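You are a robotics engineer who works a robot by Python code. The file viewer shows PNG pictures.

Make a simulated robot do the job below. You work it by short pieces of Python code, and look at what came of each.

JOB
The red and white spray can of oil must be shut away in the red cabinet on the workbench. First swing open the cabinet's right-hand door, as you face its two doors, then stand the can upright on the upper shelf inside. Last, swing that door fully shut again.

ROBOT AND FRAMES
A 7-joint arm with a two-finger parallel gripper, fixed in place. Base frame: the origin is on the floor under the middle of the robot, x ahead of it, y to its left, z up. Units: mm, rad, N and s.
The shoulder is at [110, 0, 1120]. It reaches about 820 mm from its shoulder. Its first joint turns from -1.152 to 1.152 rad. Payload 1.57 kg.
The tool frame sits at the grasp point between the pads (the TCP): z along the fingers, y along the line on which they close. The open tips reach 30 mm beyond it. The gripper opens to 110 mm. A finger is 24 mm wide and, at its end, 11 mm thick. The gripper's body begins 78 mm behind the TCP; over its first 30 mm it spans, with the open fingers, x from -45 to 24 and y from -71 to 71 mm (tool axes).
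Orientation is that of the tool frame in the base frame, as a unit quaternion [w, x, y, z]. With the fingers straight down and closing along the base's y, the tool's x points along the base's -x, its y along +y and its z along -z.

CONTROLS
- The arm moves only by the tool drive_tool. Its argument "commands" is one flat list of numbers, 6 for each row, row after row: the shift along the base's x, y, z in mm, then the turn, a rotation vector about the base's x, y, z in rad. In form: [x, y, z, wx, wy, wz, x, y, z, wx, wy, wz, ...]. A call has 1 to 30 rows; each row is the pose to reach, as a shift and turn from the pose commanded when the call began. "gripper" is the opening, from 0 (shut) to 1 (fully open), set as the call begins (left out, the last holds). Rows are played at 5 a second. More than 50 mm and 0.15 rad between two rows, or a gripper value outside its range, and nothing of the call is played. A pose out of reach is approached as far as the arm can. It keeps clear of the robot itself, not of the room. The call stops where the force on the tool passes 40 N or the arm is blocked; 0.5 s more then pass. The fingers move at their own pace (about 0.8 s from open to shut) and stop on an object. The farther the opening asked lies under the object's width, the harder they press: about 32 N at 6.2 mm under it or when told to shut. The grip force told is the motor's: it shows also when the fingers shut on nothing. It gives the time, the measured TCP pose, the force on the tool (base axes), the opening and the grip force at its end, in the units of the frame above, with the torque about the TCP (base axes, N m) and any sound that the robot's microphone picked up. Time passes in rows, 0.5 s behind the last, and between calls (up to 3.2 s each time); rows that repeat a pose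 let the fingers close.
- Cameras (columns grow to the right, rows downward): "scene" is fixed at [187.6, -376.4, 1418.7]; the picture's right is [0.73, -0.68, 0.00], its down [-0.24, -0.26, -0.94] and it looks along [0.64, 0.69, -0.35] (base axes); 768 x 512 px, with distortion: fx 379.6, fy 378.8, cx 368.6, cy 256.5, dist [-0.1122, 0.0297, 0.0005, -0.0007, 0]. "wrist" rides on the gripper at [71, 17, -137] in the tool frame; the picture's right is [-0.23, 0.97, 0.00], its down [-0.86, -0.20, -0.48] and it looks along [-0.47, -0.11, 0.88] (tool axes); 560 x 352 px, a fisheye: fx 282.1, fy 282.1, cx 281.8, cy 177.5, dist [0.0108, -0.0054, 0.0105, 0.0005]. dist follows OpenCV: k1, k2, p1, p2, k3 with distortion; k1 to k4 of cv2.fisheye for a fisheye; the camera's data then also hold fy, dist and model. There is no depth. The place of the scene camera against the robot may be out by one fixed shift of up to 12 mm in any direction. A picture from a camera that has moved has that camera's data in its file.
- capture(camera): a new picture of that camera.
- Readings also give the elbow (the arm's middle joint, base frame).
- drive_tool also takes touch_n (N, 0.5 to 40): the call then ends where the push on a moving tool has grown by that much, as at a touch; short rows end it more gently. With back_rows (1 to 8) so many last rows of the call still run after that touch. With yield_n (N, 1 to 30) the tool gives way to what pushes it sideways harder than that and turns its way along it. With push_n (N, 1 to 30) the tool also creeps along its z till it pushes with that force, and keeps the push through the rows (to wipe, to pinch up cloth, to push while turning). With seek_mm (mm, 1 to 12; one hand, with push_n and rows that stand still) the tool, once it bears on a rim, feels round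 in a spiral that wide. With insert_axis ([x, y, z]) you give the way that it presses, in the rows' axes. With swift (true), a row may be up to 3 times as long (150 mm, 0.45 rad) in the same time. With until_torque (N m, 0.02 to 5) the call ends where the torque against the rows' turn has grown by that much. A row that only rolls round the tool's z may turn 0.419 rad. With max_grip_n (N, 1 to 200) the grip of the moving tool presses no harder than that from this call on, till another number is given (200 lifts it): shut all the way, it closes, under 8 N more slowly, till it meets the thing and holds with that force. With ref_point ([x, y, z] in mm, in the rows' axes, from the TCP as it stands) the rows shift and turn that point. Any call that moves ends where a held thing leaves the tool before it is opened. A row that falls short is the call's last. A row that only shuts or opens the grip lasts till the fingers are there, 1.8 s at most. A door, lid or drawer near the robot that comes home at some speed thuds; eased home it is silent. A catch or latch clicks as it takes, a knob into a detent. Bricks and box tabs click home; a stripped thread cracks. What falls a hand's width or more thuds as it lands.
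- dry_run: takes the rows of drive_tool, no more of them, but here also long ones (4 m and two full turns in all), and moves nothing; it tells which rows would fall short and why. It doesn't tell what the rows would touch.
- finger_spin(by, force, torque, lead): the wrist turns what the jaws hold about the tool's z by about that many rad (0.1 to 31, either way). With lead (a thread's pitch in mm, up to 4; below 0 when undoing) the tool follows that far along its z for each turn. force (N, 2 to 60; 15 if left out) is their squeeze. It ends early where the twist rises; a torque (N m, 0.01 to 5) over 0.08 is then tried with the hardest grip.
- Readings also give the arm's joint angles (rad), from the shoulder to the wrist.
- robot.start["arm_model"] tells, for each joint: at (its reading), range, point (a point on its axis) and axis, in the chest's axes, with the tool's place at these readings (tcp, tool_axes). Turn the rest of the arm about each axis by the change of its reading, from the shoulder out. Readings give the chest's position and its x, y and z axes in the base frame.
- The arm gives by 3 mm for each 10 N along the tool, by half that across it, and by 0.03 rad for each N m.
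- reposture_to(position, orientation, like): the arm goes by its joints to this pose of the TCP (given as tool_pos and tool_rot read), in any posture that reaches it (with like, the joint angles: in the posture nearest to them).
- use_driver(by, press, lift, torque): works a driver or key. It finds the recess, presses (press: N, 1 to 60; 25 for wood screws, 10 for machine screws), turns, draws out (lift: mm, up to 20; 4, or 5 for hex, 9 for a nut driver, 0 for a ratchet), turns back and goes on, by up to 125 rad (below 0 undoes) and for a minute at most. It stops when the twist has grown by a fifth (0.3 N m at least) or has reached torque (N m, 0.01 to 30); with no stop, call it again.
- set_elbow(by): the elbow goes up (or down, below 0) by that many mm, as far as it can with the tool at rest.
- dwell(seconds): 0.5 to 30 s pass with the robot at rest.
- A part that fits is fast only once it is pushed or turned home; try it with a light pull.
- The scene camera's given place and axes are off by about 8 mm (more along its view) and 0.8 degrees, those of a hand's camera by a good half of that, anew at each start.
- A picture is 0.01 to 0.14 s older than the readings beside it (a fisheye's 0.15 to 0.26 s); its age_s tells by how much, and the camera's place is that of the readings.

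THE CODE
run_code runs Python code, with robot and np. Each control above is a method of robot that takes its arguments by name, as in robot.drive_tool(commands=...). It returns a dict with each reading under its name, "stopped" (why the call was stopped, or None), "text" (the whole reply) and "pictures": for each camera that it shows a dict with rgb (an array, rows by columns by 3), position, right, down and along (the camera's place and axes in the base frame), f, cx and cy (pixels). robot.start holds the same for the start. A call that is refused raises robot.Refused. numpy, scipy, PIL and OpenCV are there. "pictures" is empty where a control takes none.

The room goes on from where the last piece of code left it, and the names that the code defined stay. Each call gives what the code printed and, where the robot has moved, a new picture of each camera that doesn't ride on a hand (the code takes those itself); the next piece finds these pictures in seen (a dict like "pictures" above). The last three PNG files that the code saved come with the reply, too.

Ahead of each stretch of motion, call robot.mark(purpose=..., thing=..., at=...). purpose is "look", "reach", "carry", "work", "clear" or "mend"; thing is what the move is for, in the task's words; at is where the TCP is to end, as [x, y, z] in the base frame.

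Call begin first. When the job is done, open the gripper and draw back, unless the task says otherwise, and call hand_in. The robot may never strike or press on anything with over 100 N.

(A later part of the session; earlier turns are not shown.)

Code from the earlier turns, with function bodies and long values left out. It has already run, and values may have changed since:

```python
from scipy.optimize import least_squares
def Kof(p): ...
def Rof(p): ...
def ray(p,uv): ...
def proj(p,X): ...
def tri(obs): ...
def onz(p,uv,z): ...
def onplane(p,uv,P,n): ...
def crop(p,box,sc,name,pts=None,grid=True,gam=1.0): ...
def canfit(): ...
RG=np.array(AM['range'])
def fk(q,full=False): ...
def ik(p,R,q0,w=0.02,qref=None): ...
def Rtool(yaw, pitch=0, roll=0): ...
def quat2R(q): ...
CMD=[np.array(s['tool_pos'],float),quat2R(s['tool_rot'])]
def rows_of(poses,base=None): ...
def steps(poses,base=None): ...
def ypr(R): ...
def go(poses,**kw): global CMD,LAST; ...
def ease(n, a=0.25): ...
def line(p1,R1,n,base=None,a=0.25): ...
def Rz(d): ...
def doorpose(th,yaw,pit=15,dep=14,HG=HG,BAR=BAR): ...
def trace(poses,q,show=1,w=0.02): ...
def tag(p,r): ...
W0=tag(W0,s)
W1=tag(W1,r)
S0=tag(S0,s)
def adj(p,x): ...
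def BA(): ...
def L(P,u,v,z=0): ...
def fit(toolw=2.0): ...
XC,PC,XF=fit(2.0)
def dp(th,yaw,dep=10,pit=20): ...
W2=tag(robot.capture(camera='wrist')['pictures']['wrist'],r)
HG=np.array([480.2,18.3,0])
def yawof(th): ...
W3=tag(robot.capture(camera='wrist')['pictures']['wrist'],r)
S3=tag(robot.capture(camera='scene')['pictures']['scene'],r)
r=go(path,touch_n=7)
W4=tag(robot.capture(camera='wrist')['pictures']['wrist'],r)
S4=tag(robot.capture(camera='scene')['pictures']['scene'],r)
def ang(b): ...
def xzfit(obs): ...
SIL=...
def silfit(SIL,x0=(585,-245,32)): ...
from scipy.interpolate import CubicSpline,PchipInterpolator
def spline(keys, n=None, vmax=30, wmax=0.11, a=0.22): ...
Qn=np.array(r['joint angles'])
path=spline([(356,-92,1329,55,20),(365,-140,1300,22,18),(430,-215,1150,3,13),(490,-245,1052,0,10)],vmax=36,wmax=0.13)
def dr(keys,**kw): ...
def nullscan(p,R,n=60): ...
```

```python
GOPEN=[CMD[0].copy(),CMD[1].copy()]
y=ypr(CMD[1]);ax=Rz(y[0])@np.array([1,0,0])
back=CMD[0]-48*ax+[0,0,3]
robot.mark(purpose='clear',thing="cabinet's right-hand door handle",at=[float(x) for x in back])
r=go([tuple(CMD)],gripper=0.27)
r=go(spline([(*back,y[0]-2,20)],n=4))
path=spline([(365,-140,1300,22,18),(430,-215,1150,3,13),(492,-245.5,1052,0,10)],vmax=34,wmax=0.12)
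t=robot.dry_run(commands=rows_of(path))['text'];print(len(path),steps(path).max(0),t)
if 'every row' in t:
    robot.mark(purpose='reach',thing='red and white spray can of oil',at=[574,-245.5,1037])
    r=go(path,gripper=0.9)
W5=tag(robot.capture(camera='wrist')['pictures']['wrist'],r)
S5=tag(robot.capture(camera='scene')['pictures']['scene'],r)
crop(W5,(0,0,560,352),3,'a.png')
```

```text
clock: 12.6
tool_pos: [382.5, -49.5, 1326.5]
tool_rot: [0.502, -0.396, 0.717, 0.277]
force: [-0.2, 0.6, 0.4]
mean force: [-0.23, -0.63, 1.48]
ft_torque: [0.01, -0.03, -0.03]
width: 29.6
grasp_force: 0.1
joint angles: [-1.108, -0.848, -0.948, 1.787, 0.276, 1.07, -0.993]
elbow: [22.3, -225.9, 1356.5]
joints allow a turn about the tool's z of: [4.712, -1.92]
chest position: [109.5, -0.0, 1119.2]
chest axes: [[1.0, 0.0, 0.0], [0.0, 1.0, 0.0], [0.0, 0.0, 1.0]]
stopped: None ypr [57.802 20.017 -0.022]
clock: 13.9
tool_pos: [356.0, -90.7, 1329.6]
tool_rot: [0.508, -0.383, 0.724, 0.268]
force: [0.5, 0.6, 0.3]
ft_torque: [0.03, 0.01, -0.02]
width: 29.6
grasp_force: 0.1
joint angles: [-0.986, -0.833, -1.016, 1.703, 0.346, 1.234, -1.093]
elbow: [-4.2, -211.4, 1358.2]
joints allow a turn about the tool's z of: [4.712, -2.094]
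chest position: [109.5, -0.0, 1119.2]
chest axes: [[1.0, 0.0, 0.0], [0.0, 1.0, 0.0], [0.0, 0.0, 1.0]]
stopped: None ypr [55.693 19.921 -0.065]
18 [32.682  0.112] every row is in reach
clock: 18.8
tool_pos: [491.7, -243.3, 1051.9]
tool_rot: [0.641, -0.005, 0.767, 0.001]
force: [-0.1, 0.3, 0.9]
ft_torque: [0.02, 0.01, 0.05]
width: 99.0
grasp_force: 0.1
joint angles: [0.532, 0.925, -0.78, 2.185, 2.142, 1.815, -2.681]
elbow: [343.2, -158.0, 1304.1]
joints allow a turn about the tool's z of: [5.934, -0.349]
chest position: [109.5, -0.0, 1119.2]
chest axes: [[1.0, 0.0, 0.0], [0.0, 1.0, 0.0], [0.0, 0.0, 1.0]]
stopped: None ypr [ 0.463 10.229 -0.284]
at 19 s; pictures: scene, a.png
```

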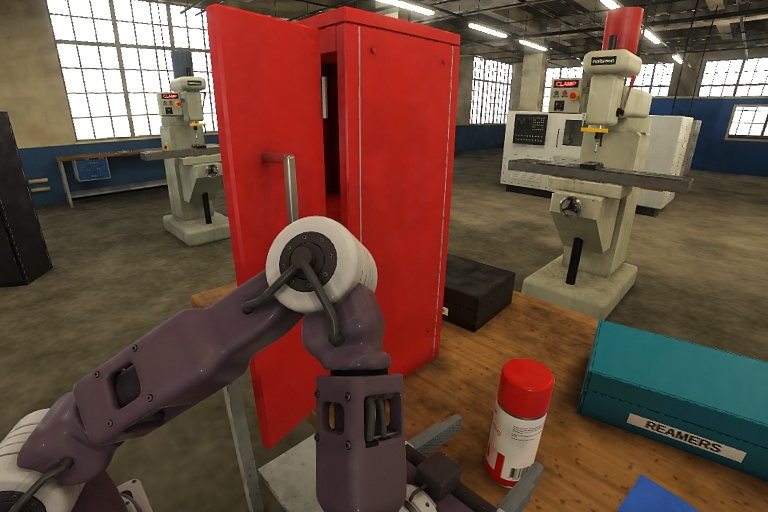

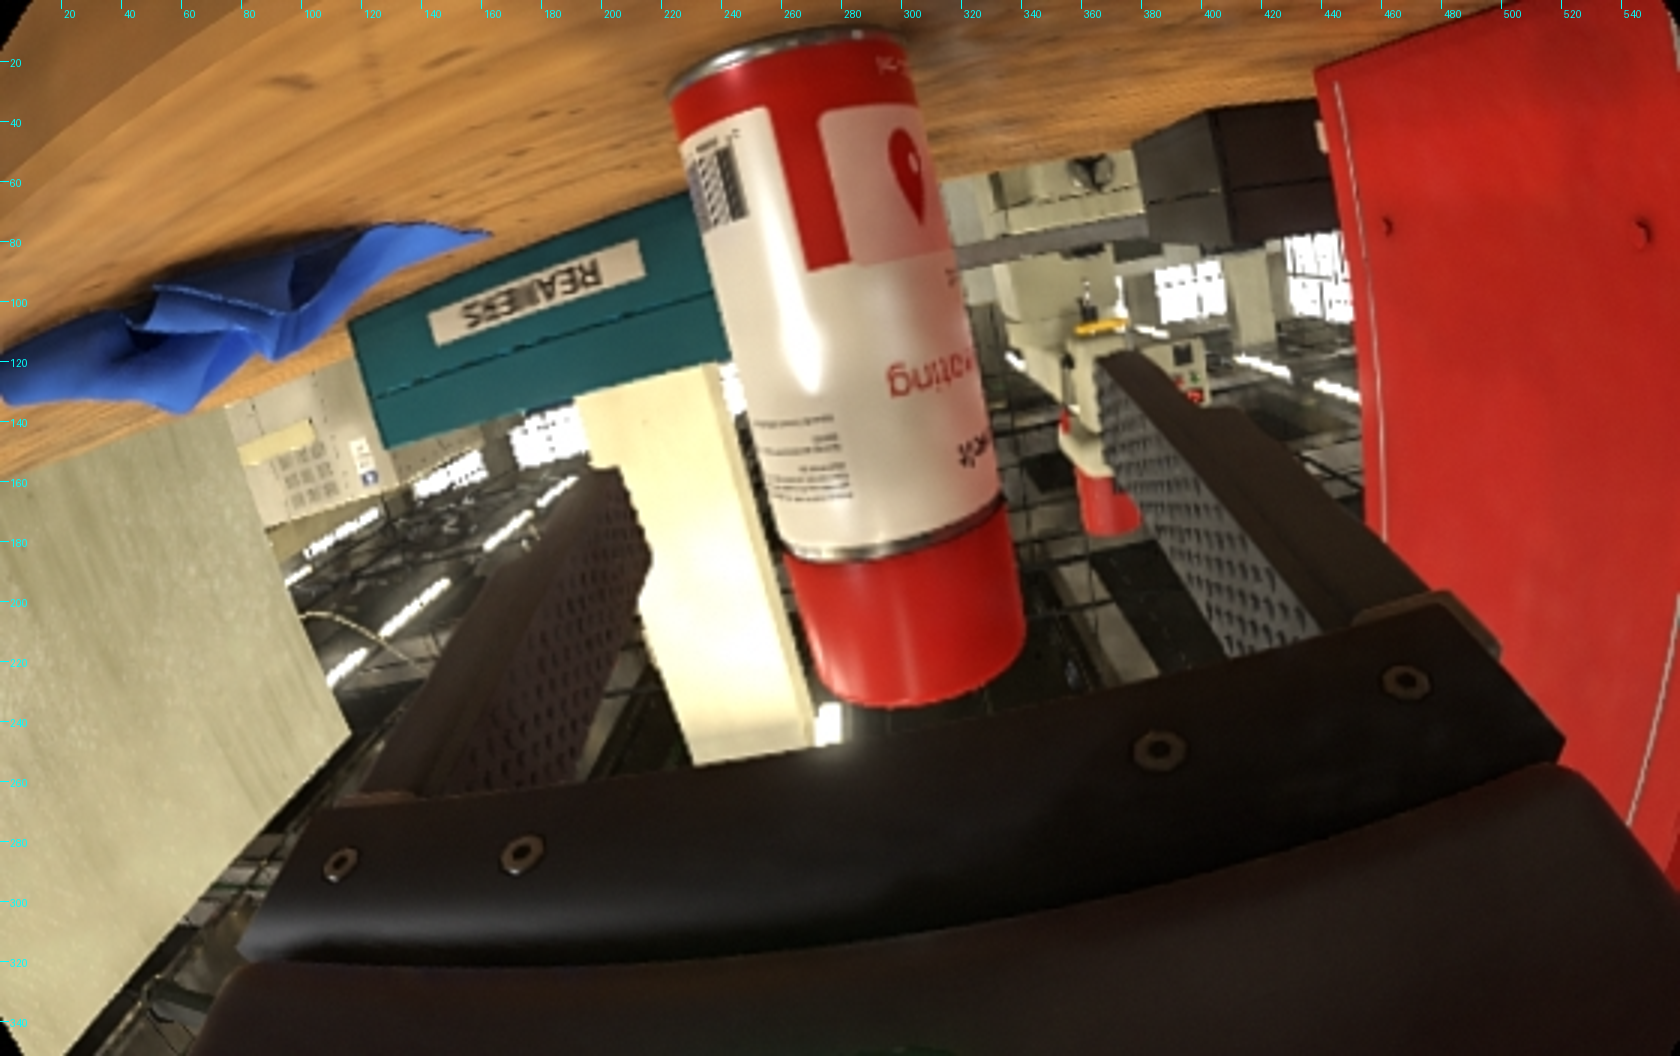

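```python
CAN=silfit([SIL[0],(W5,[(222,33),(232.5,80),(248.5,140),(260,182),(304,28),(313,62),(323,105),(333.5,162)])])
print('can base z',onplane(adj(W5,XC),(262,13),(CAN[0]-CAN[2],0,0),(1,0,0)),'cap edge',onplane(adj(W5,XC),(296,184),(CAN[0]-CAN[2],0,0),(1,0,0)),'top',onplane(adj(W5,XC),(303,235),(CAN[0]-CAN[2],0,0),(1,0,0)))
Qn=np.array(r['joint angles'])
GP=np.array([CAN[0]-8,CAN[1],1037])
p1=line(GP,Rtool(0,10),5)
q=trace(p1,Qn,2)
save=CMD;CMD=[GP,Rtool(0,10)]
keys=[(GP[0]-6,GP[1],1075,0,10),(470,-225,1200,0,10),(330,-140,1320,0,10),(268,-40,1362,0,10),(275,45,1365,0,10),(345,98,1365,0,10),(420,103,1360,0,10)]
p2=spline(keys,vmax=40);p3=line((570,103,1340),Rtool(0,10),3,base=p2[-1]);CMD=save
print(len(p2));q=trace(p2+p3,q,1)
print(robot.dry_run(commands=rows_of([p1[2],p1[-1]]+p2+p3))['text'])
```

```text
[ 595.012 -241.73    33.782] [-1.1 -1.2 -1.6 -1.1 -0.3 -1.2  0.4  1.2  0.7  0.4  0.4  1.1  1.5  0.9]
can base z [ 561.231 -237.729  946.553] cap edge [ 561.231 -242.512 1081.074] top [ 561.231 -246.296 1127.808]
[ 505. -245. 1050.] [ 0.51  0.92 -0.76  2.16  2.18  1.78 -2.65] 0.0 0.0 el [ 345. -153. 1306.] wr [ 271. -245. 1091.]
[ 551. -243. 1043.] [ 0.44  0.94 -0.71  2.06  2.29  1.66 -2.58] 0.0 0.0 el [ 360. -136. 1301.] wr [ 318. -243. 1084.]
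[ 587. -242. 1037.] [ 0.39  0.96 -0.68  1.97  2.36  1.56 -2.53] 0.0 0.0 el [ 370. -125. 1294.] wr [ 354. -242. 1078.]
24
[ 586. -242. 1047.] [ 0.38  0.94 -0.69  1.97  2.34  1.55 -2.52] 0.0 0.0 el [ 366. -122. 1302.] wr [ 353. -242. 1088.]
[ 584. -242. 1064.] [ 0.37  0.89 -0.71  1.98  2.31  1.53 -2.49] 0.0 0.0 el [ 358. -116. 1316.] wr [ 350. -242. 1105.]
[ 577. -242. 1087.] [ 0.36  0.82 -0.73  1.99  2.26  1.5  -2.46] 0.0 0.0 el [ 345. -109. 1335.] wr [ 343. -242. 1128.]
[ 560. -240. 1114.] [ 0.36  0.73 -0.77  2.03  2.19  1.48 -2.43] 0.0 0.0 el [ 325. -101. 1358.] wr [ 327. -240. 1156.]
[ 534. -237. 1143.] [ 0.36  0.62 -0.82  2.08  2.1   1.48 -2.41] 0.0 0.0 el [ 299.  -93. 1382.] wr [ 301. -237. 1184.]
[ 505. -232. 1169.] [ 0.37  0.51 -0.87  2.13  2.    1.47 -2.39] 0.0 0.0 el [ 270.  -83. 1404.] wr [ 272. -232. 1210.]
[ 476. -226. 1194.] [ 0.36  0.39 -0.92  2.17  1.89  1.44 -2.35] 0.0 0.0 el [ 236.  -71. 1424.] wr [ 242. -226. 1236.]
[ 448. -218. 1221.] [ 0.34  0.25 -0.96  2.19  1.78  1.38 -2.3 ] 0.0 0.0 el [ 194.  -53. 1441.] wr [ 215. -218. 1262.]
[ 420. -206. 1246.] [ 0.31  0.07 -0.97  2.2   1.66  1.27 -2.22] 0.0 0.0 el [ 140.  -33. 1454.] wr [ 187. -206. 1287.]
[ 393. -190. 1270.] [ 0.33 -0.13 -0.88  2.21  1.53  1.11 -2.1 ] 0.0 0.0 el [  77.  -11. 1455.] wr [ 160. -190. 1311.]
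[ 366. -171. 1292.] [ 0.41 -0.31 -0.74  2.21  1.39  1.01 -1.93] 0.0 0.0 el [  25.   17. 1446.] wr [ 133. -172. 1333.]
[ 341. -150. 1312.] [ 0.52 -0.46 -0.6   2.2   1.26  0.98 -1.74] 0.0 0.0 el [ -10.   51. 1431.] wr [ 107. -150. 1353.]
[ 316. -125. 1330.] [ 0.63 -0.58 -0.49  2.19  1.16  1.02 -1.57] 0.0 0.0 el [ -31.   87. 1413.] wr [  82. -125. 1371.]
[ 292.  -98. 1345.] [ 0.73 -0.7  -0.41  2.17  1.09  1.08 -1.41] 0.0 0.0 el [ -45.  124. 1392.] wr [  59.  -98. 1387.]
[ 273.  -66. 1358.] [ 0.82 -0.81 -0.33  2.15  1.04  1.16 -1.27] 0.0 0.0 el [ -52.  160. 1369.] wr [  40.  -66. 1399.]
[ 268.  -27. 1363.] [ 0.9  -0.92 -0.24  2.15  1.04  1.21 -1.15] 0.0 0.0 el [ -51.  194. 1344.] wr [  35.  -27. 1404.]
[ 271.   12. 1364.] [ 0.98 -1.02 -0.14  2.15  1.07  1.24 -1.03] 0.0 0.0 el [ -46.  225. 1317.] wr [  37.   12. 1406.]
[ 277.   51. 1365.] [ 1.05 -1.12 -0.05  2.13  1.11  1.28 -0.91] 0.0 0.0 el [ -37.  251. 1291.] wr [  43.   51. 1406.]
[ 303.   79. 1365.] [ 1.12 -1.16  0.07  2.12  1.19  1.26 -0.84] 0.0 0.0 el [ -19.  268. 1278.] wr [  70.   79. 1406.]
[ 337.   96. 1365.] [ 1.12 -1.15  0.23  2.1   1.24  1.13 -0.78] 0.0 0.0 el [ -15.  269. 1280.] wr [ 104.   96. 1406.]
[ 369.  101. 1364.] [ 1.12 -1.1   0.35  2.09  1.3   1.01 -0.78] 0.0 0.0 el [  -9.  264. 1294.] wr [ 136.  101. 1405.]
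[ 393.  102. 1362.] [ 1.12 -1.05  0.45  2.08  1.33  0.91 -0.79] 0.0 0.0 el [  -3.  257. 1307.] wr [ 160.  102. 1404.]
[ 410.  103. 1361.] [ 1.12 -1.01  0.52  2.07  1.36  0.84 -0.81] 0.0 0.0 el [   2.  251. 1317.] wr [ 177.  103. 1402.]
[ 420.  103. 1360.] [ 1.12 -0.99  0.55  2.06  1.37  0.8  -0.82] 0.0 0.0 el [   5.  247. 1324.] wr [ 187.  103. 1401.]
[ 465.  103. 1354.] [ 1.12 -0.85  0.74  2.03  1.42  0.59 -0.88] 0.0 0.0 el [  21.  222. 1357.] wr [ 231.  103. 1395.]
[ 526.  103. 1346.] [ 1.12 -0.57  1.03  1.93  1.41  0.23 -0.95] 0.0 0.0 el [  56.  162. 1410.] wr [ 292.  103. 1387.]
[ 570.  103. 1340.] [ 1.12 -0.22  1.32  1.83  1.6  -0.15 -1.36] 0.1 0.001 el [ 104.   71. 1449.] wr [ 337.  103. 1381.]
would fall short: row 29 (row 29: joint 1 at its end (1 is at the shoulder); short by 20.0 mm and 0.0 rad; another posture of the arm reaches the last pose)
at 19 s; pictures: scene
```

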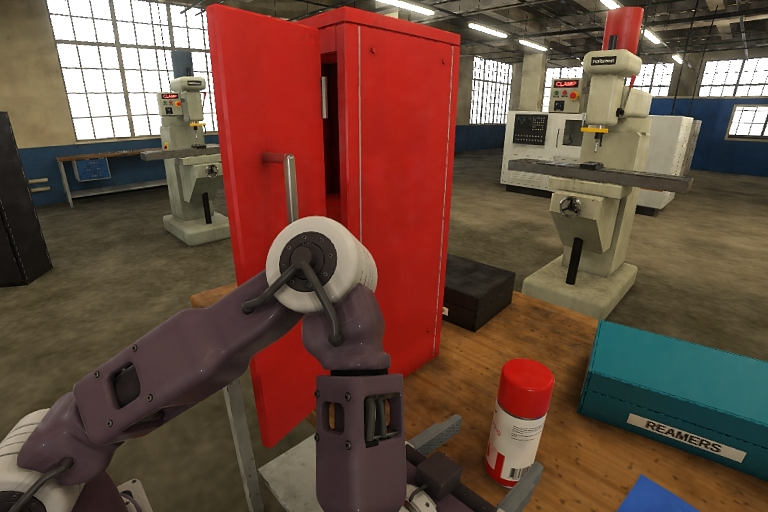

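```python
S5o=(W5,[(222,33),(232.5,80),(248.5,140),(260,182),(304,28),(313,62),(323,105),(333.5,162)])
CAN=silfit(SIL+[S5o]);c2=silfit(SIL[1:]+[S5o])
_,_,P,A=fk(Qn,True);print('elbow',P[3],A[3])
Sa=adj(S5,XC);pts=[proj(Sa,P[3]+A[3]*t) for t in (-60,-40,-20,0,20,40,60)];print(np.round(pts))
crop(S5,(220,180,420,380),5,'a.png',pts=pts)
for yaw in (0,8,14):
    GP=np.r_[CAN[:2],1037]-Rz(yaw)@[8,0,0]
    p1=line(GP,Rtool(yaw,10),5);print('yaw',yaw);q=trace(p1,Qn,4)
    save=CMD;CMD=[GP,Rtool(yaw,10)]
    for nm,keys in dict(a=[(GP[0]-6,GP[1],1075,yaw,10),(470,-225,1200,yaw,10),(330,-140,1320,5,10),(268,-40,1362,0,10),(275,45,1365,0,10),(345,98,1365,0,10),(420,103,1360,0,10)],
       b=[(GP[0]-6,GP[1],1075,yaw,10),(470,-225,1200,yaw,10),(330,-140,1320,20,10),(268,-40,1362,25,10),(285,45,1365,22,10),(350,95,1365,12,10),(420,103,1360,4,10)]).items():
        CMD=[GP,Rtool(yaw,10)]
        p2=spline(keys,n=16);p3=[(p2[-1][0]+(np.array((572,103,1340))-p2[-1][0])*u,Rtool(0,10)) for u in np.linspace(0,1,13)[1:]];CMD=save
        print(nm,robot.dry_run(commands=rows_of([p1[2],p1[-1]]+p2+p3))['text'])
```

```text
[ 582.289 -243.421   32.263] [-3.2 -3.3 -3.6  2.1  2.9  2.  -3.5 -2.2 -1.9 -1.9  2.9  2.7  1.8  1.   3.4  3.7  2.8  2.3 -3.3 -2.9 -2.8 -2.9 -0.2 -0.3  0.  -2.1 -1.3 -1.8 -2.1
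  2.4  3.1  3.5  2.9]
[ 579.113 -240.538   32.033] [-3.9 -2.6 -2.3 -2.3  3.2  3.   2.1  1.3  2.6  2.9  2.   1.5 -2.6 -2.2 -2.1 -2.2 -0.3 -0.4 -0.1  0.4  1.1  0.6  0.4 -0.5  0.1  0.5 -0. ]
elbow [ 341.345 -158.466 1306.405] [ 0.725  0.398 -0.562]
[[287. 250.]
 [300. 258.]
 [311. 264.]
 [321. 270.]
 [330. 275.]
 [338. 280.]
 [345. 284.]]
yaw 0
[ 503. -245. 1050.] [ 0.51  0.92 -0.76  2.17  2.18  1.78 -2.66] 0.0 0.0 el [ 345. -154. 1306.] wr [ 270. -245. 1091.]
[ 574. -243. 1037.] [ 0.41  0.96 -0.69  2.    2.34  1.6  -2.55] 0.0 0.0 el [ 367. -130. 1295.] wr [ 341. -243. 1078.]
a every row is in reach
b would fall short: row 29 (row 29: joint 1 at its end (1 is at the shoulder); short by 7.0 mm and 0.0 rad; another posture of the arm reaches the last pose)
yaw 8
[ 503. -245. 1050.] [ 0.52  0.93 -0.77  2.15  2.16  1.79 -2.65] 0.0 0.0 el [ 344. -156. 1305.] wr [ 270. -250. 1091.]
[ 574. -245. 1037.] [ 0.46  1.   -0.71  1.86  2.21  1.66 -2.49] 0.0 0.0 el [ 366. -145. 1284.] wr [ 343. -277. 1078.]
a would fall short: row 29 (row 29: joint 1 at its end (1 is at the shoulder); short by 7.0 mm and 0.0 rad; another posture of the arm reaches the last pose)
b would fall short: row 29 (row 29: joint 1 at its end (1 is at the shoulder); short by 7.0 mm and 0.0 rad; another posture of the arm reaches the last pose)
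yaw 14
[ 503. -245. 1050.] [ 0.52  0.93 -0.77  2.13  2.15  1.79 -2.65] 0.0 0.0 el [ 344. -157. 1304.] wr [ 270. -253. 1091.]
[ 575. -245. 1037.] [ 0.49  1.03 -0.71  1.75  2.13  1.7  -2.45] 0.0 0.0 el [ 365. -156. 1274.] wr [ 348. -302. 1078.]
a every row is in reach
b would fall short: row 29 (row 29: joint 1 at its end (1 is at the shoulder); short by 7.0 mm and 0.0 rad; another posture of the arm reaches the last pose)
at 19 s; pictures: scene, a.png
```

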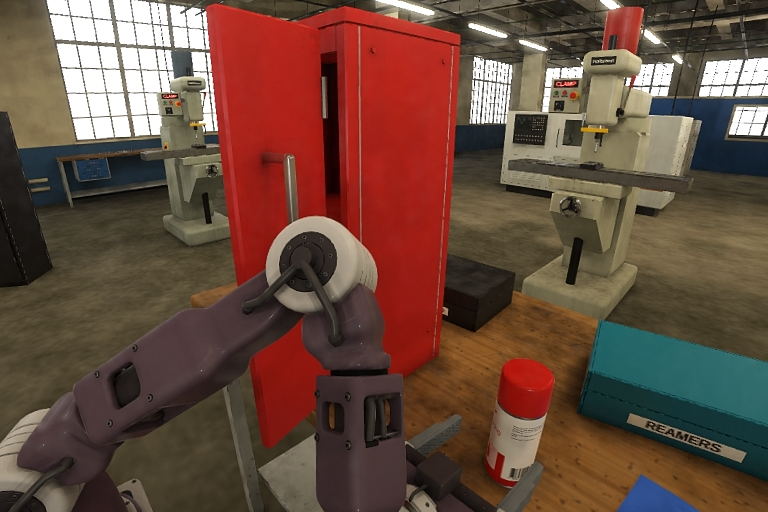

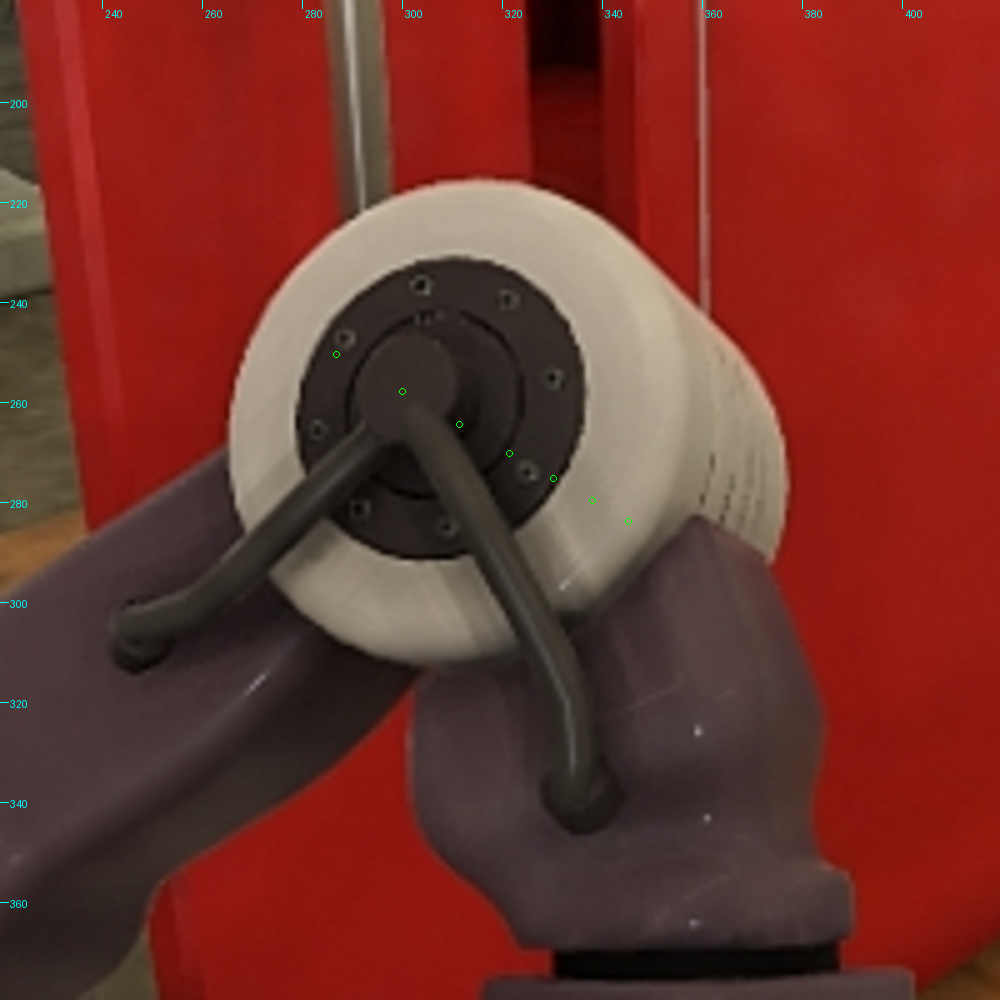

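```python
CAN=np.array([581.5,-242.5,32.3])
for pit,gz,yf in [(10,1037,0),(15,1045,0),(20,1045,0),(15,1045,6),(10,1037,6),(5,1040,0)]:
    yaw=6
    GP=np.r_[CAN[:2],gz]-Rz(yaw)@[10,0,0]
    p1=line(GP,Rtool(yaw,pit),5)
    save=CMD;CMD=[GP,Rtool(yaw,pit)];dz=gz-1037
    keys=[(GP[0]-6,GP[1],1075+dz,yaw,pit),(470,-225,1200+dz,yaw,pit),(330,-140,1315+dz,5,pit),(268,-40,1352+dz,0,pit),(275,45,1355+dz,0,pit),(345,95,1355+dz,yf/2,pit),(420,103-yf*1.3,1352+dz,yf,pit)]
    p2=spline(keys,n=15);CMD=save
    xs=[450,480,500,520,535,550,560,570,580,590,600,610]
    p3=[(np.array([x,103+(x-490)*np.tan(np.radians(yf)),1340+dz]),Rtool(yf,pit)) for x in xs]
    print(pit,gz,yf,robot.dry_run(commands=rows_of([p1[2],p1[-1]]+p2+p3))['text'][:150])
print({18+i:x for i,x in enumerate(xs)})
```

```text
10 1037 0 every row is in reach
15 1045 0 would fall short: row 24, 25, 26, 27, 28, 29 (row 24: joint 1 at its end (1 is at the shoulder); short by 8.0 mm and 0.0 rad; another posture of the a
20 1045 0 would fall short: row 25 (row 25: joint 1 at its end (1 is at the shoulder); short by 6.0 mm and 0.0 rad; another posture of the arm reaches the last 
15 1045 6 would fall short: row 25, 26, 27, 28, 29 (row 25: joint 1 at its end (1 is at the shoulder); short by 6.0 mm and 0.0 rad; another posture of the arm r
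10 1037 6 would fall short: row 26, 27, 28, 29 (row 26: joint 1 at its end (1 is at the shoulder); short by 5.0 mm and 0.0 rad; another posture of the arm reach
5 1040 0 would fall short: row 25, 26, 27, 28, 29 (row 25: joint 1, 5 at its end (1 is at the shoulder); short by 6.0 mm and 0.0 rad; another posture of the ar
{18: 450, 19: 480, 20: 500, 21: 520, 22: 535, 23: 550, 24: 560, 25: 570, 26: 580, 27: 590, 28: 600, 29: 610}
at 19 s; pictures: scene
```

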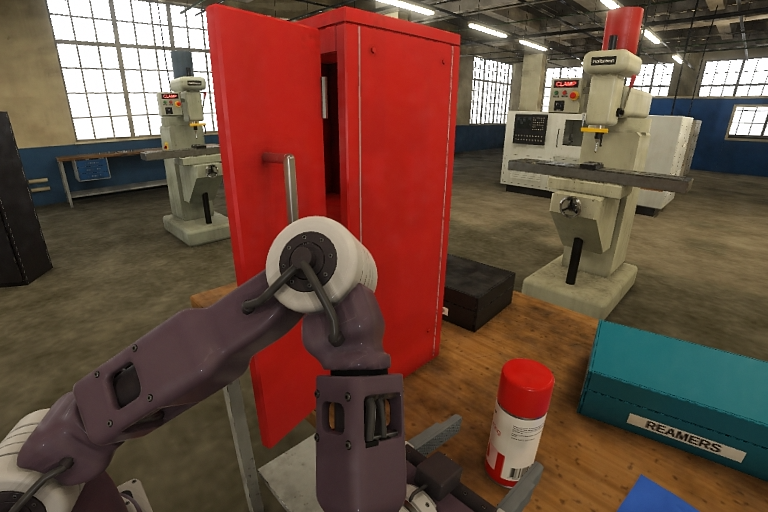

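```python
yaw=6;GP=np.r_[CAN[:2],1037]-Rz(yaw)@[10,0,0]
robot.mark(purpose='reach',thing='red and white spray can of oil',at=[float(x) for x in GP])
r=go(line(GP,Rtool(yaw,10),6))
W6=tag(robot.capture(camera='wrist')['pictures']['wrist'],r)
crop(W6,(0,0,560,352),2,'a.png')
el=np.array(r['elbow'])
if not r['stopped']:
    r=go([tuple(CMD)],gripper=0.0)
W7=tag(robot.capture(camera='wrist')['pictures']['wrist'],r)
S7=tag(robot.capture(camera='scene')['pictures']['scene'],r)
crop(W7,(0,0,560,352),2,'b.png')
crop(S7,(420,340,600,512),5,'c.png')
```

```text
clock: 20.5
tool_pos: [572.1, -242.6, 1037.7]
tool_rot: [0.642, -0.045, 0.765, 0.037]
force: [0.1, 1.0, 0.4]
ft_torque: [-0.03, -0.03, 0.01]
width: 99.0
grasp_force: 0.0
joint angles: [0.45, 0.988, -0.698, 1.899, 2.225, 1.649, -2.519]
elbow: [366.9, -142.7, 1290.0]
joints allow a turn about the tool's z of: [5.76, -0.873]
chest position: [109.5, -0.0, 1119.2]
chest axes: [[1.0, 0.0, 0.0], [0.0, 1.0, 0.0], [0.0, 0.0, 1.0]]
stopped: None ypr [ 6.665  9.996 -0.068]
clock: 21.8
tool_pos: [571.7, -242.5, 1037.5]
tool_rot: [0.642, -0.044, 0.765, 0.038]
force: [-0.2, -0.9, -0.2]
mean force: [0.05, -0.25, 0.11]
ft_torque: [0.0, -0.03, 0.0]
width: 65.5
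grasp_force: 31.6
joint angles: [0.452, 0.988, -0.698, 1.901, 2.224, 1.651, -2.519]
elbow: [365.2, -142.3, 1287.9]
joints allow a turn about the tool's z of: [5.76, -0.873]
chest position: [109.5, -0.0, 1119.2]
chest axes: [[1.0, 0.0, 0.0], [0.0, 1.0, 0.0], [0.0, 0.0, 1.0]]
stopped: None ypr [6.679 9.987 0.096]
at 22 s; pictures: scene, a.png, b.png, c.png
```

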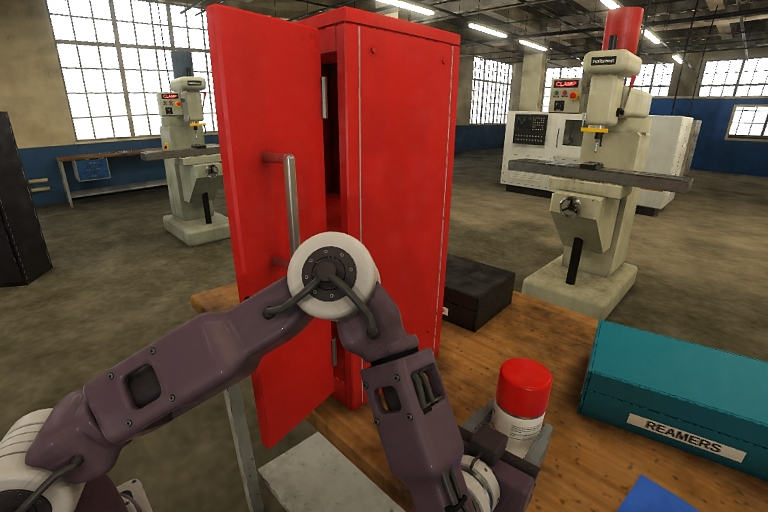

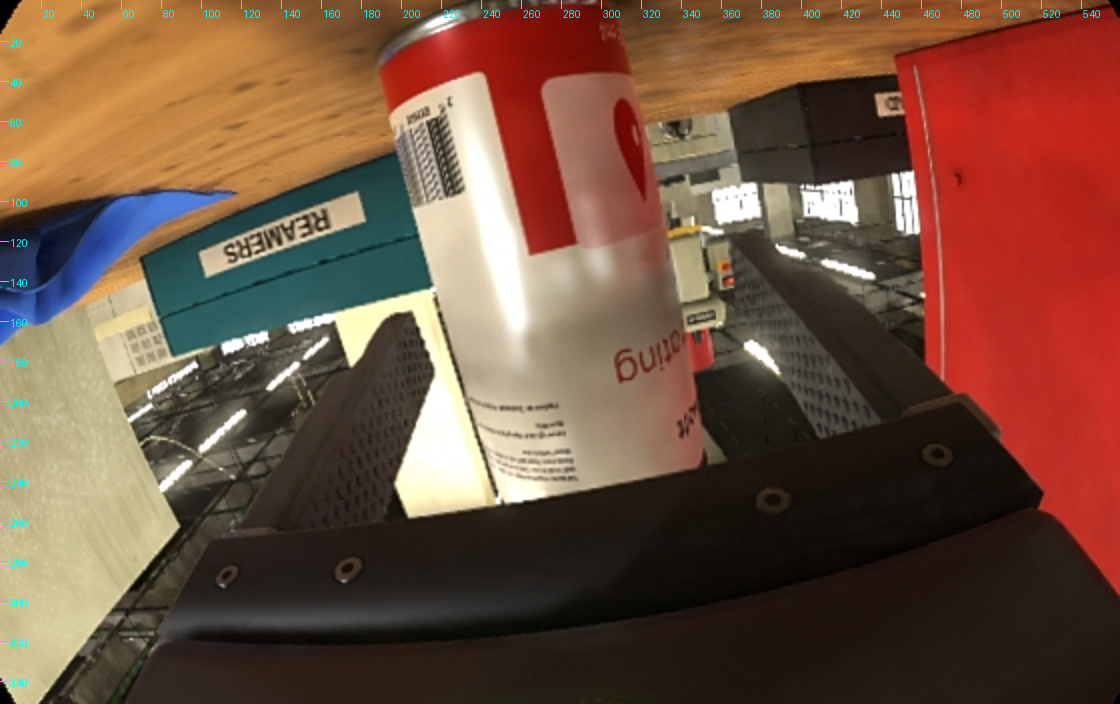

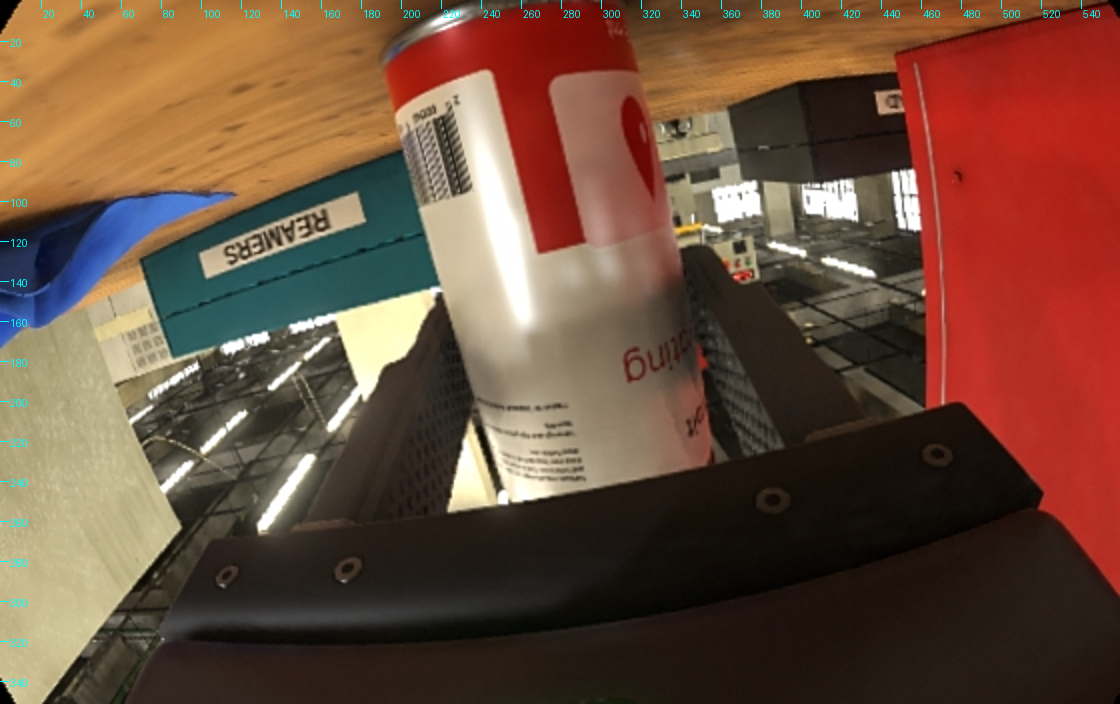

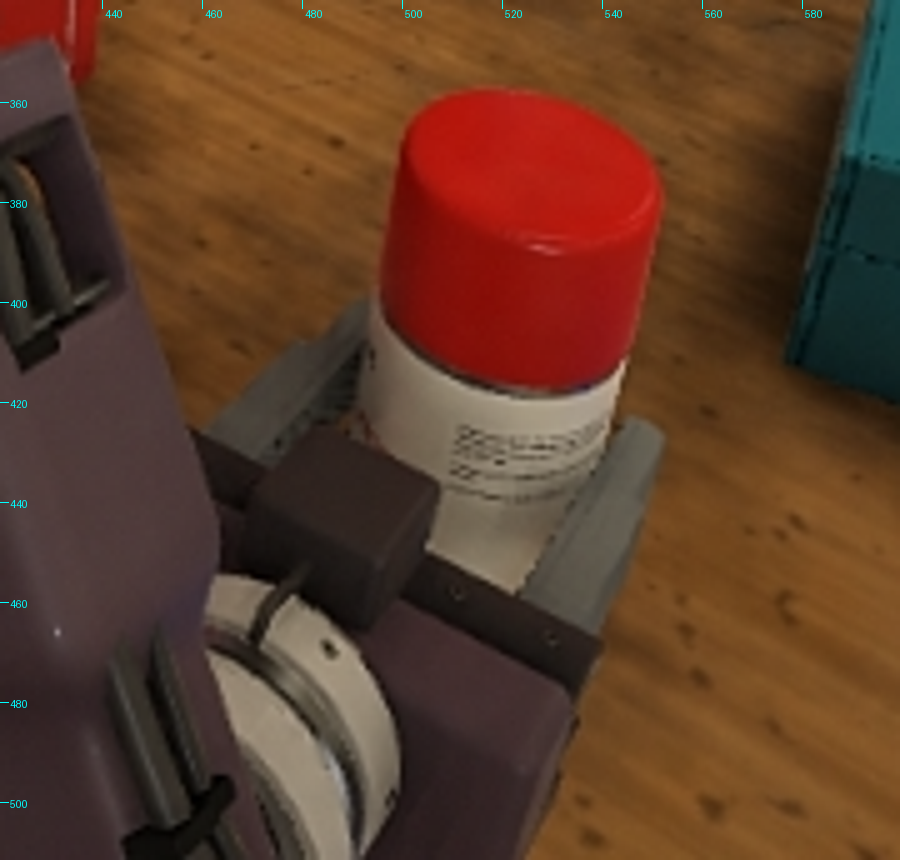

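```python
a=adj(W7,XC);ds=[]
Ls=[(192.5,32),(205,90),(222,150),(245,225)];Rs=[(318,28),(329,72),(337,112),(352,205)]
def res(v):
    o=[]
    for u in Ls+Rs:
        d=ray(a,u)[:2];d/=np.linalg.norm(d);w=v-a['position'][:2];o.append(abs(d[0]*w[1]-d[1]*w[0])-33)
    return o
o=least_squares(res,CAN[:2]);print(o.x,np.round(o.fun,1),Rz(-6.68)[:2,:2]@(o.x-W7['tp'][:2]))
def segd(p,a,b):
    p=np.array(p)[:2];t=np.clip((p-a)@(b-a)/((b-a)@(b-a)),0,1);return np.linalg.norm(p-a-t*(b-a))
def doorgeom(th):
    f=lambda u,v:(HG+Rz(th)@np.array([u,v,0]))[:2]
    return [(f(2,1),f(2,151)),(f(2,151),f(18,151)),(f(18,151),f(18,1)),(f(-43,104.4),f(2,104.4))]
FIX=[(np.array([482,171.]),np.array([482,323.])),(np.array([482,171.]),np.array([498,171.])),(np.array([502,0.]),np.array([502,19.])),(np.array([502,0.]),np.array([737,0.])),(np.array([437,219.]),np.array([482,219.]))]
def clear(p,th=104): return min(segd(p,*s_) for s_ in doorgeom(th)+FIX)
def toolclear(p,R,w=66,can=True,th=104):
    pts=[(x,sy*(w/2+t),z) for x in(-12,12) for sy in(-1,1) for t,z in[(11,30),(11,10),(17,0),(17,-30),(17,-70)]]+[(x,sy*56,z) for x in(-24,24) for sy in(-1,1) for z in(-78,-100,-125)]
    c=min(clear(p+R@np.array(t),th) for t in pts)
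    h=R[:,2]*[1,1,0];h/=np.linalg.norm(h)
    return c,(clear(p+10*h,th)-33 if can else 0)
keys=[(566,-244,1072,7,10),(480,-250,1150,10,10),(370,-215,1255,12,10),(285,-115,1330,8,10),(260,-25,1352,3,10),(272,45,1354,0,10),(310,79,1353,-4,10),(355,89,1352,-6,10)]
path=spline(keys,vmax=38);print(len(path),steps(path).max(0))
q=np.array(r['joint angles'])
for p,R in path:
    q,e,er=ik(p,R,q);P=fk(q,True)[2];print(np.round(p),np.round(q,2),'el',np.round(P[3]),round(clear(P[3])-54),np.round(toolclear(p,R)))
print(robot.dry_run(commands=rows_of(path))['text'])
```

```text
[ 583.979 -239.964] [-0.7  0.3  0.1  0.2  0.1  0.4  0.1 -0.7] [12.491  1.09 ]
24 [37.075  0.042]
[ 571. -244. 1046.] [ 0.45  0.96 -0.71  1.91  2.21  1.64 -2.5 ] el [ 362. -140. 1295.] 41 [161. 210.]
[ 569. -244. 1062.] [ 0.44  0.92 -0.72  1.91  2.18  1.63 -2.47] el [ 355. -136. 1307.] 40 [161. 210.]
[ 561. -244. 1083.] [ 0.44  0.86 -0.75  1.91  2.13  1.62 -2.44] el [ 344. -131. 1323.] 40 [161. 210.]
[ 541. -246. 1105.] [ 0.46  0.8  -0.78  1.93  2.05  1.65 -2.42] el [ 329. -131. 1339.] 48 [161. 212.]
[ 512. -249. 1126.] [ 0.5   0.74 -0.82  1.96  1.96  1.7  -2.41] el [ 311. -132. 1355.] 60 [161. 206.]
[ 483. -250. 1148.] [ 0.53  0.67 -0.87  1.98  1.87  1.74 -2.39] el [ 292. -132. 1371.] 69 [159. 192.]
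[ 456. -248. 1173.] [ 0.56  0.6  -0.91  1.99  1.78  1.77 -2.36] el [ 270. -125. 1388.] 72 [158. 178.]
[ 430. -241. 1198.] [ 0.57  0.51 -0.96  2.    1.69  1.79 -2.32] el [ 247. -114. 1406.] 76 [147. 164.]
[ 404. -232. 1223.] [ 0.56  0.41 -1.    2.01  1.6   1.8  -2.28] el [ 222.  -98. 1422.] 84 [134. 149.]
[ 378. -219. 1247.] [ 0.55  0.3  -1.05  2.02  1.52  1.79 -2.23] el [ 194.  -78. 1437.] 99 [122. 136.]
[ 354. -204. 1270.] [ 0.51  0.16 -1.09  2.03  1.42  1.74 -2.15] el [ 155.  -53. 1449.] 127 [107. 123.]
[ 331. -183. 1290.] [ 0.49 -0.06 -1.01  2.06  1.31  1.59 -2.04] el [  94.  -18. 1456.] 181 [ 92. 108.]
[ 311. -159. 1308.] [ 0.58 -0.26 -0.85  2.09  1.22  1.46 -1.9 ] el [  41.   21. 1449.] 235 [82. 95.]
[ 293. -131. 1323.] [ 0.69 -0.42 -0.69  2.12  1.16  1.4  -1.76] el [   8.   62. 1435.] 274 [68. 84.]
[ 279. -100. 1335.] [ 0.8  -0.56 -0.56  2.15  1.12  1.38 -1.62] el [ -12.  105. 1416.] 303 [46. 61.]
[ 267.  -68. 1345.] [ 0.91 -0.69 -0.45  2.16  1.1   1.39 -1.48] el [ -20.  149. 1393.] 326 [39. 43.]
[ 260.  -34. 1351.] [ 1.02 -0.82 -0.35  2.17  1.1   1.41 -1.35] el [ -19.  191. 1366.] 344 [42. 32.]
[ 262.    2. 1353.] [ 1.11 -0.95 -0.26  2.18  1.12  1.44 -1.22] el [ -11.  228. 1337.] 356 [46. 24.]
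[ 269.   37. 1354.] [ 1.12 -1.08 -0.14  2.18  1.13  1.38 -1.04] el [ -19.  254. 1301.] 377 [29. 30.]
[ 287.   64. 1354.] [ 1.12 -1.18  0.    2.16  1.14  1.28 -0.87] el [ -22.  270. 1272.] 390 [24. 40.]
[ 310.   79. 1353.] [ 1.12 -1.21  0.14  2.15  1.16  1.17 -0.77] el [ -21.  276. 1262.] 393 [30. 46.]
[ 331.   86. 1353.] [ 1.12 -1.21  0.24  2.14  1.18  1.08 -0.71] el [ -19.  277. 1263.] 391 [32. 47.]
[ 346.   88. 1352.] [ 1.12 -1.19  0.31  2.13  1.2   1.01 -0.69] el [ -16.  276. 1267.] 389 [30. 46.]
[ 355.   89. 1352.] [ 1.12 -1.18  0.35  2.13  1.21  0.97 -0.68] el [ -14.  275. 1271.] 387 [29. 44.]
every row is in reach
at 22 s; pictures: scene
```

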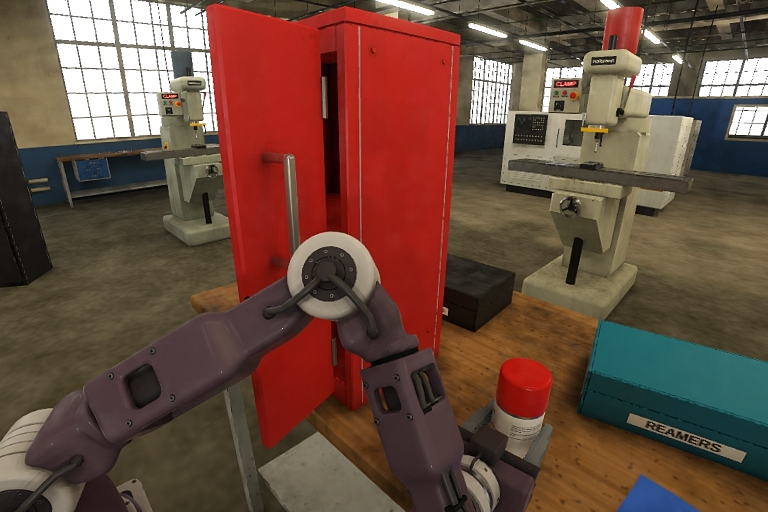

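```python
keys=[(566,-244,1072,7,10),(480,-250,1150,10,10),(370,-215,1255,12,10),(280,-115,1330,8,10),(252,-25,1352,3,10),(265,50,1354,0,10),(306,85,1353,-3,10),(355,92,1352,-6,10)]
path=spline(keys,n=28);print(steps(path).max(0),np.min([toolclear(*p) for p in path],0))
t=robot.dry_run(commands=rows_of(path))['text'];print(t)
if 'every row' in t:
    robot.mark(purpose='carry',thing='red and white spray can of oil',at=[563,103,1334])
    r=go(path)
W8=tag(robot.capture(camera='wrist')['pictures']['wrist'],r)
S8=tag(robot.capture(camera='scene')['pictures']['scene'],r)
crop(W8,(0,0,560,352),3,'a.png',gam=0.7)
```

```text
[32.138  0.03 ] [31.552 32.241]
every row is in reach
clock: 27.9
tool_pos: [355.0, 93.6, 1351.7]
tool_rot: [0.643, 0.037, 0.765, -0.031]
force: [-0.2, 0.6, -3.1]
ft_torque: [0.02, 0.09, 0.02]
width: 65.5
grasp_force: 31.6
joint angles: [0.93, -1.134, 0.463, 2.143, 1.065, 0.75, -0.531]
elbow: [-55.8, 242.9, 1285.9]
joints allow a turn about the tool's z of: [3.665, -4.712]
chest position: [109.5, -0.0, 1119.2]
chest axes: [[1.0, 0.0, 0.0], [0.0, 1.0, 0.0], [0.0, 0.0, 1.0]]
stopped: None ypr [-5.529  9.905  0.009]
at 28 s; pictures: scene, a.png
```

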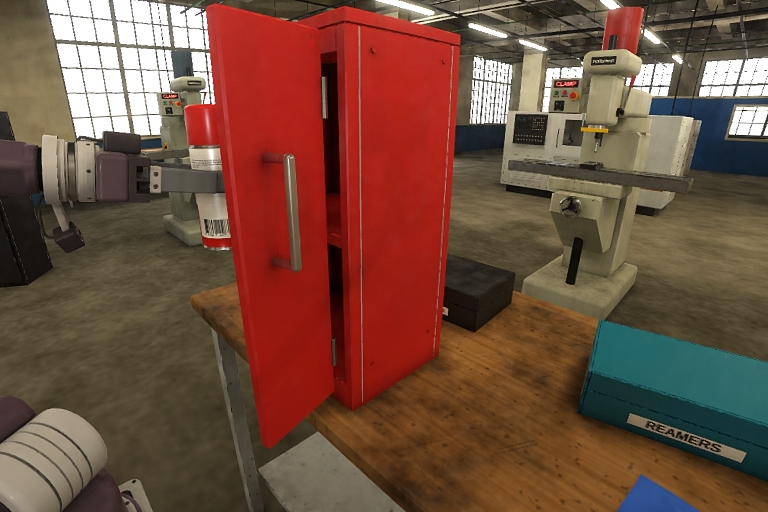

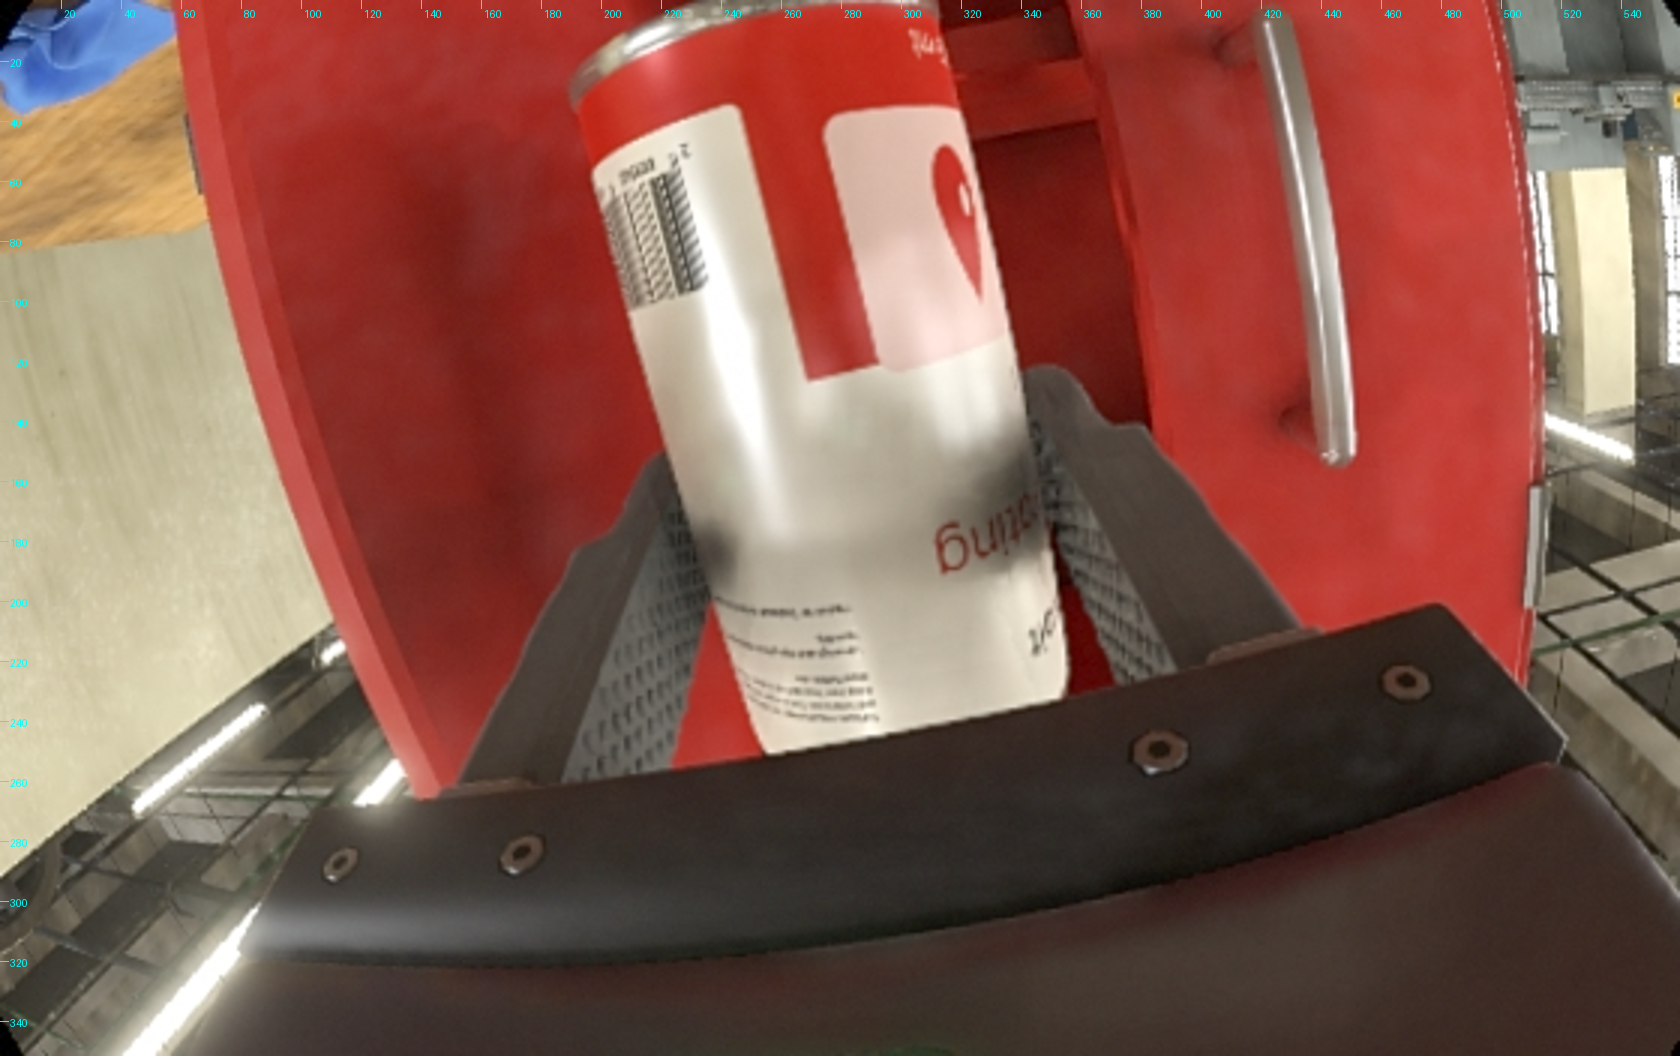

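```python
print('lip top',xzfit([(W3,(209,100.7)),(W4,(224,98.5)),(S4,(333,233.5)),(W8,(338,22))]))
print('lip bottom',xzfit([(W3,(206,83.7)),(W4,(221,83)),(S4,(334,245)),(W8,(335,9))]))
a=adj(W8,XC)
print('rear',onplane(a,(345,43),(735,0,0),(1,0,0)))
for u in [(357,5),(366,42),(377,100),(383,136)]: print([onplane(a,u,(x,0,0),(1,0,0)) for x in (482,497)])
for u in [(481,201),(521,246),(102,270),(80,315)]:
    X=onplane(a,u,W8['tp']-78*W8['tR'][:,2],W8['tR'][:,2]);X2=onplane(a,u,W8['tp']+24*W8['tR'][:,0],W8['tR'][:,0]);print(W8['tR'].T@(X-W8['tp']),W8['tR'].T@(X2-W8['tp']))
# door tip from both cameras
for u1,u2 in [((68,60),None),((80,60),None),((87,60),None)]:
    print(onplane(a,u1,(335,0,0),(1,0,0)))
crop(W8,(300,0,420,150),8,'a.png',gam=0.55)
crop(S8,(20,90,260,270),6,'b.png',gam=0.8)
for xe in (555,562,570):
    p=spline([(420,101,1349,-2,10),(480,103,1346,0,10),(xe,103,1343,0,10)],n=16)
    print(xe,robot.dry_run(commands=rows_of(p+[(np.array([xe,103,z]),Rtool(0,10)) for z in (1338,1333,1328)]))['text'])
```

```text
lip top (array([ 529.933, 1245.44 ]), array([ 1.104, -0.562, -0.011, -0.532]))
lip bottom (array([ 522.872, 1229.554]), array([ 3.256,  0.234, -0.758, -2.755]))
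rear [ 735.     179.099 1247.977]
[array([ 482.   ,  171.104, 1241.895]), array([ 497.   ,  173.846, 1238.334])]
[array([ 482.   ,  170.917, 1278.348]), array([ 497.   ,  173.648, 1276.83 ])]
[array([ 482.   ,  170.126, 1333.783]), array([ 497.   ,  172.812, 1335.376])]
[array([ 482.   ,  170.282, 1369.06 ]), array([ 497.   ,  172.977, 1372.631])]
[ 21.498  59.973 -78.   ] [ 24.     57.658 -80.799]
[ -5.599  84.811 -78.   ] [ 24.     57.511 -99.27 ]
[ 21.535 -59.227 -78.   ] [ 24.    -55.464 -80.761]
[ -5.499 -97.395 -78.   ] [ 24.    -53.572 -99.226]
[ 335.     -10.42  1250.577]
[ 335.      -0.152 1255.01 ]
[ 335.       5.462 1257.401]
555 every row is in reach
562 would fall short: row 15, 16 (row 15: joint 1 at its end (1 is at the shoulder); short by 5.0 mm and 0.017 rad; another posture of the arm reaches the last pose)
570 would fall short: row 14 (row 14: joint 1 at its end (1 is at the shoulder); short by 4.0 mm and 0.0 rad; another posture of the arm reaches the last pose)
at 28 s; pictures: scene, a.png, b.png
```

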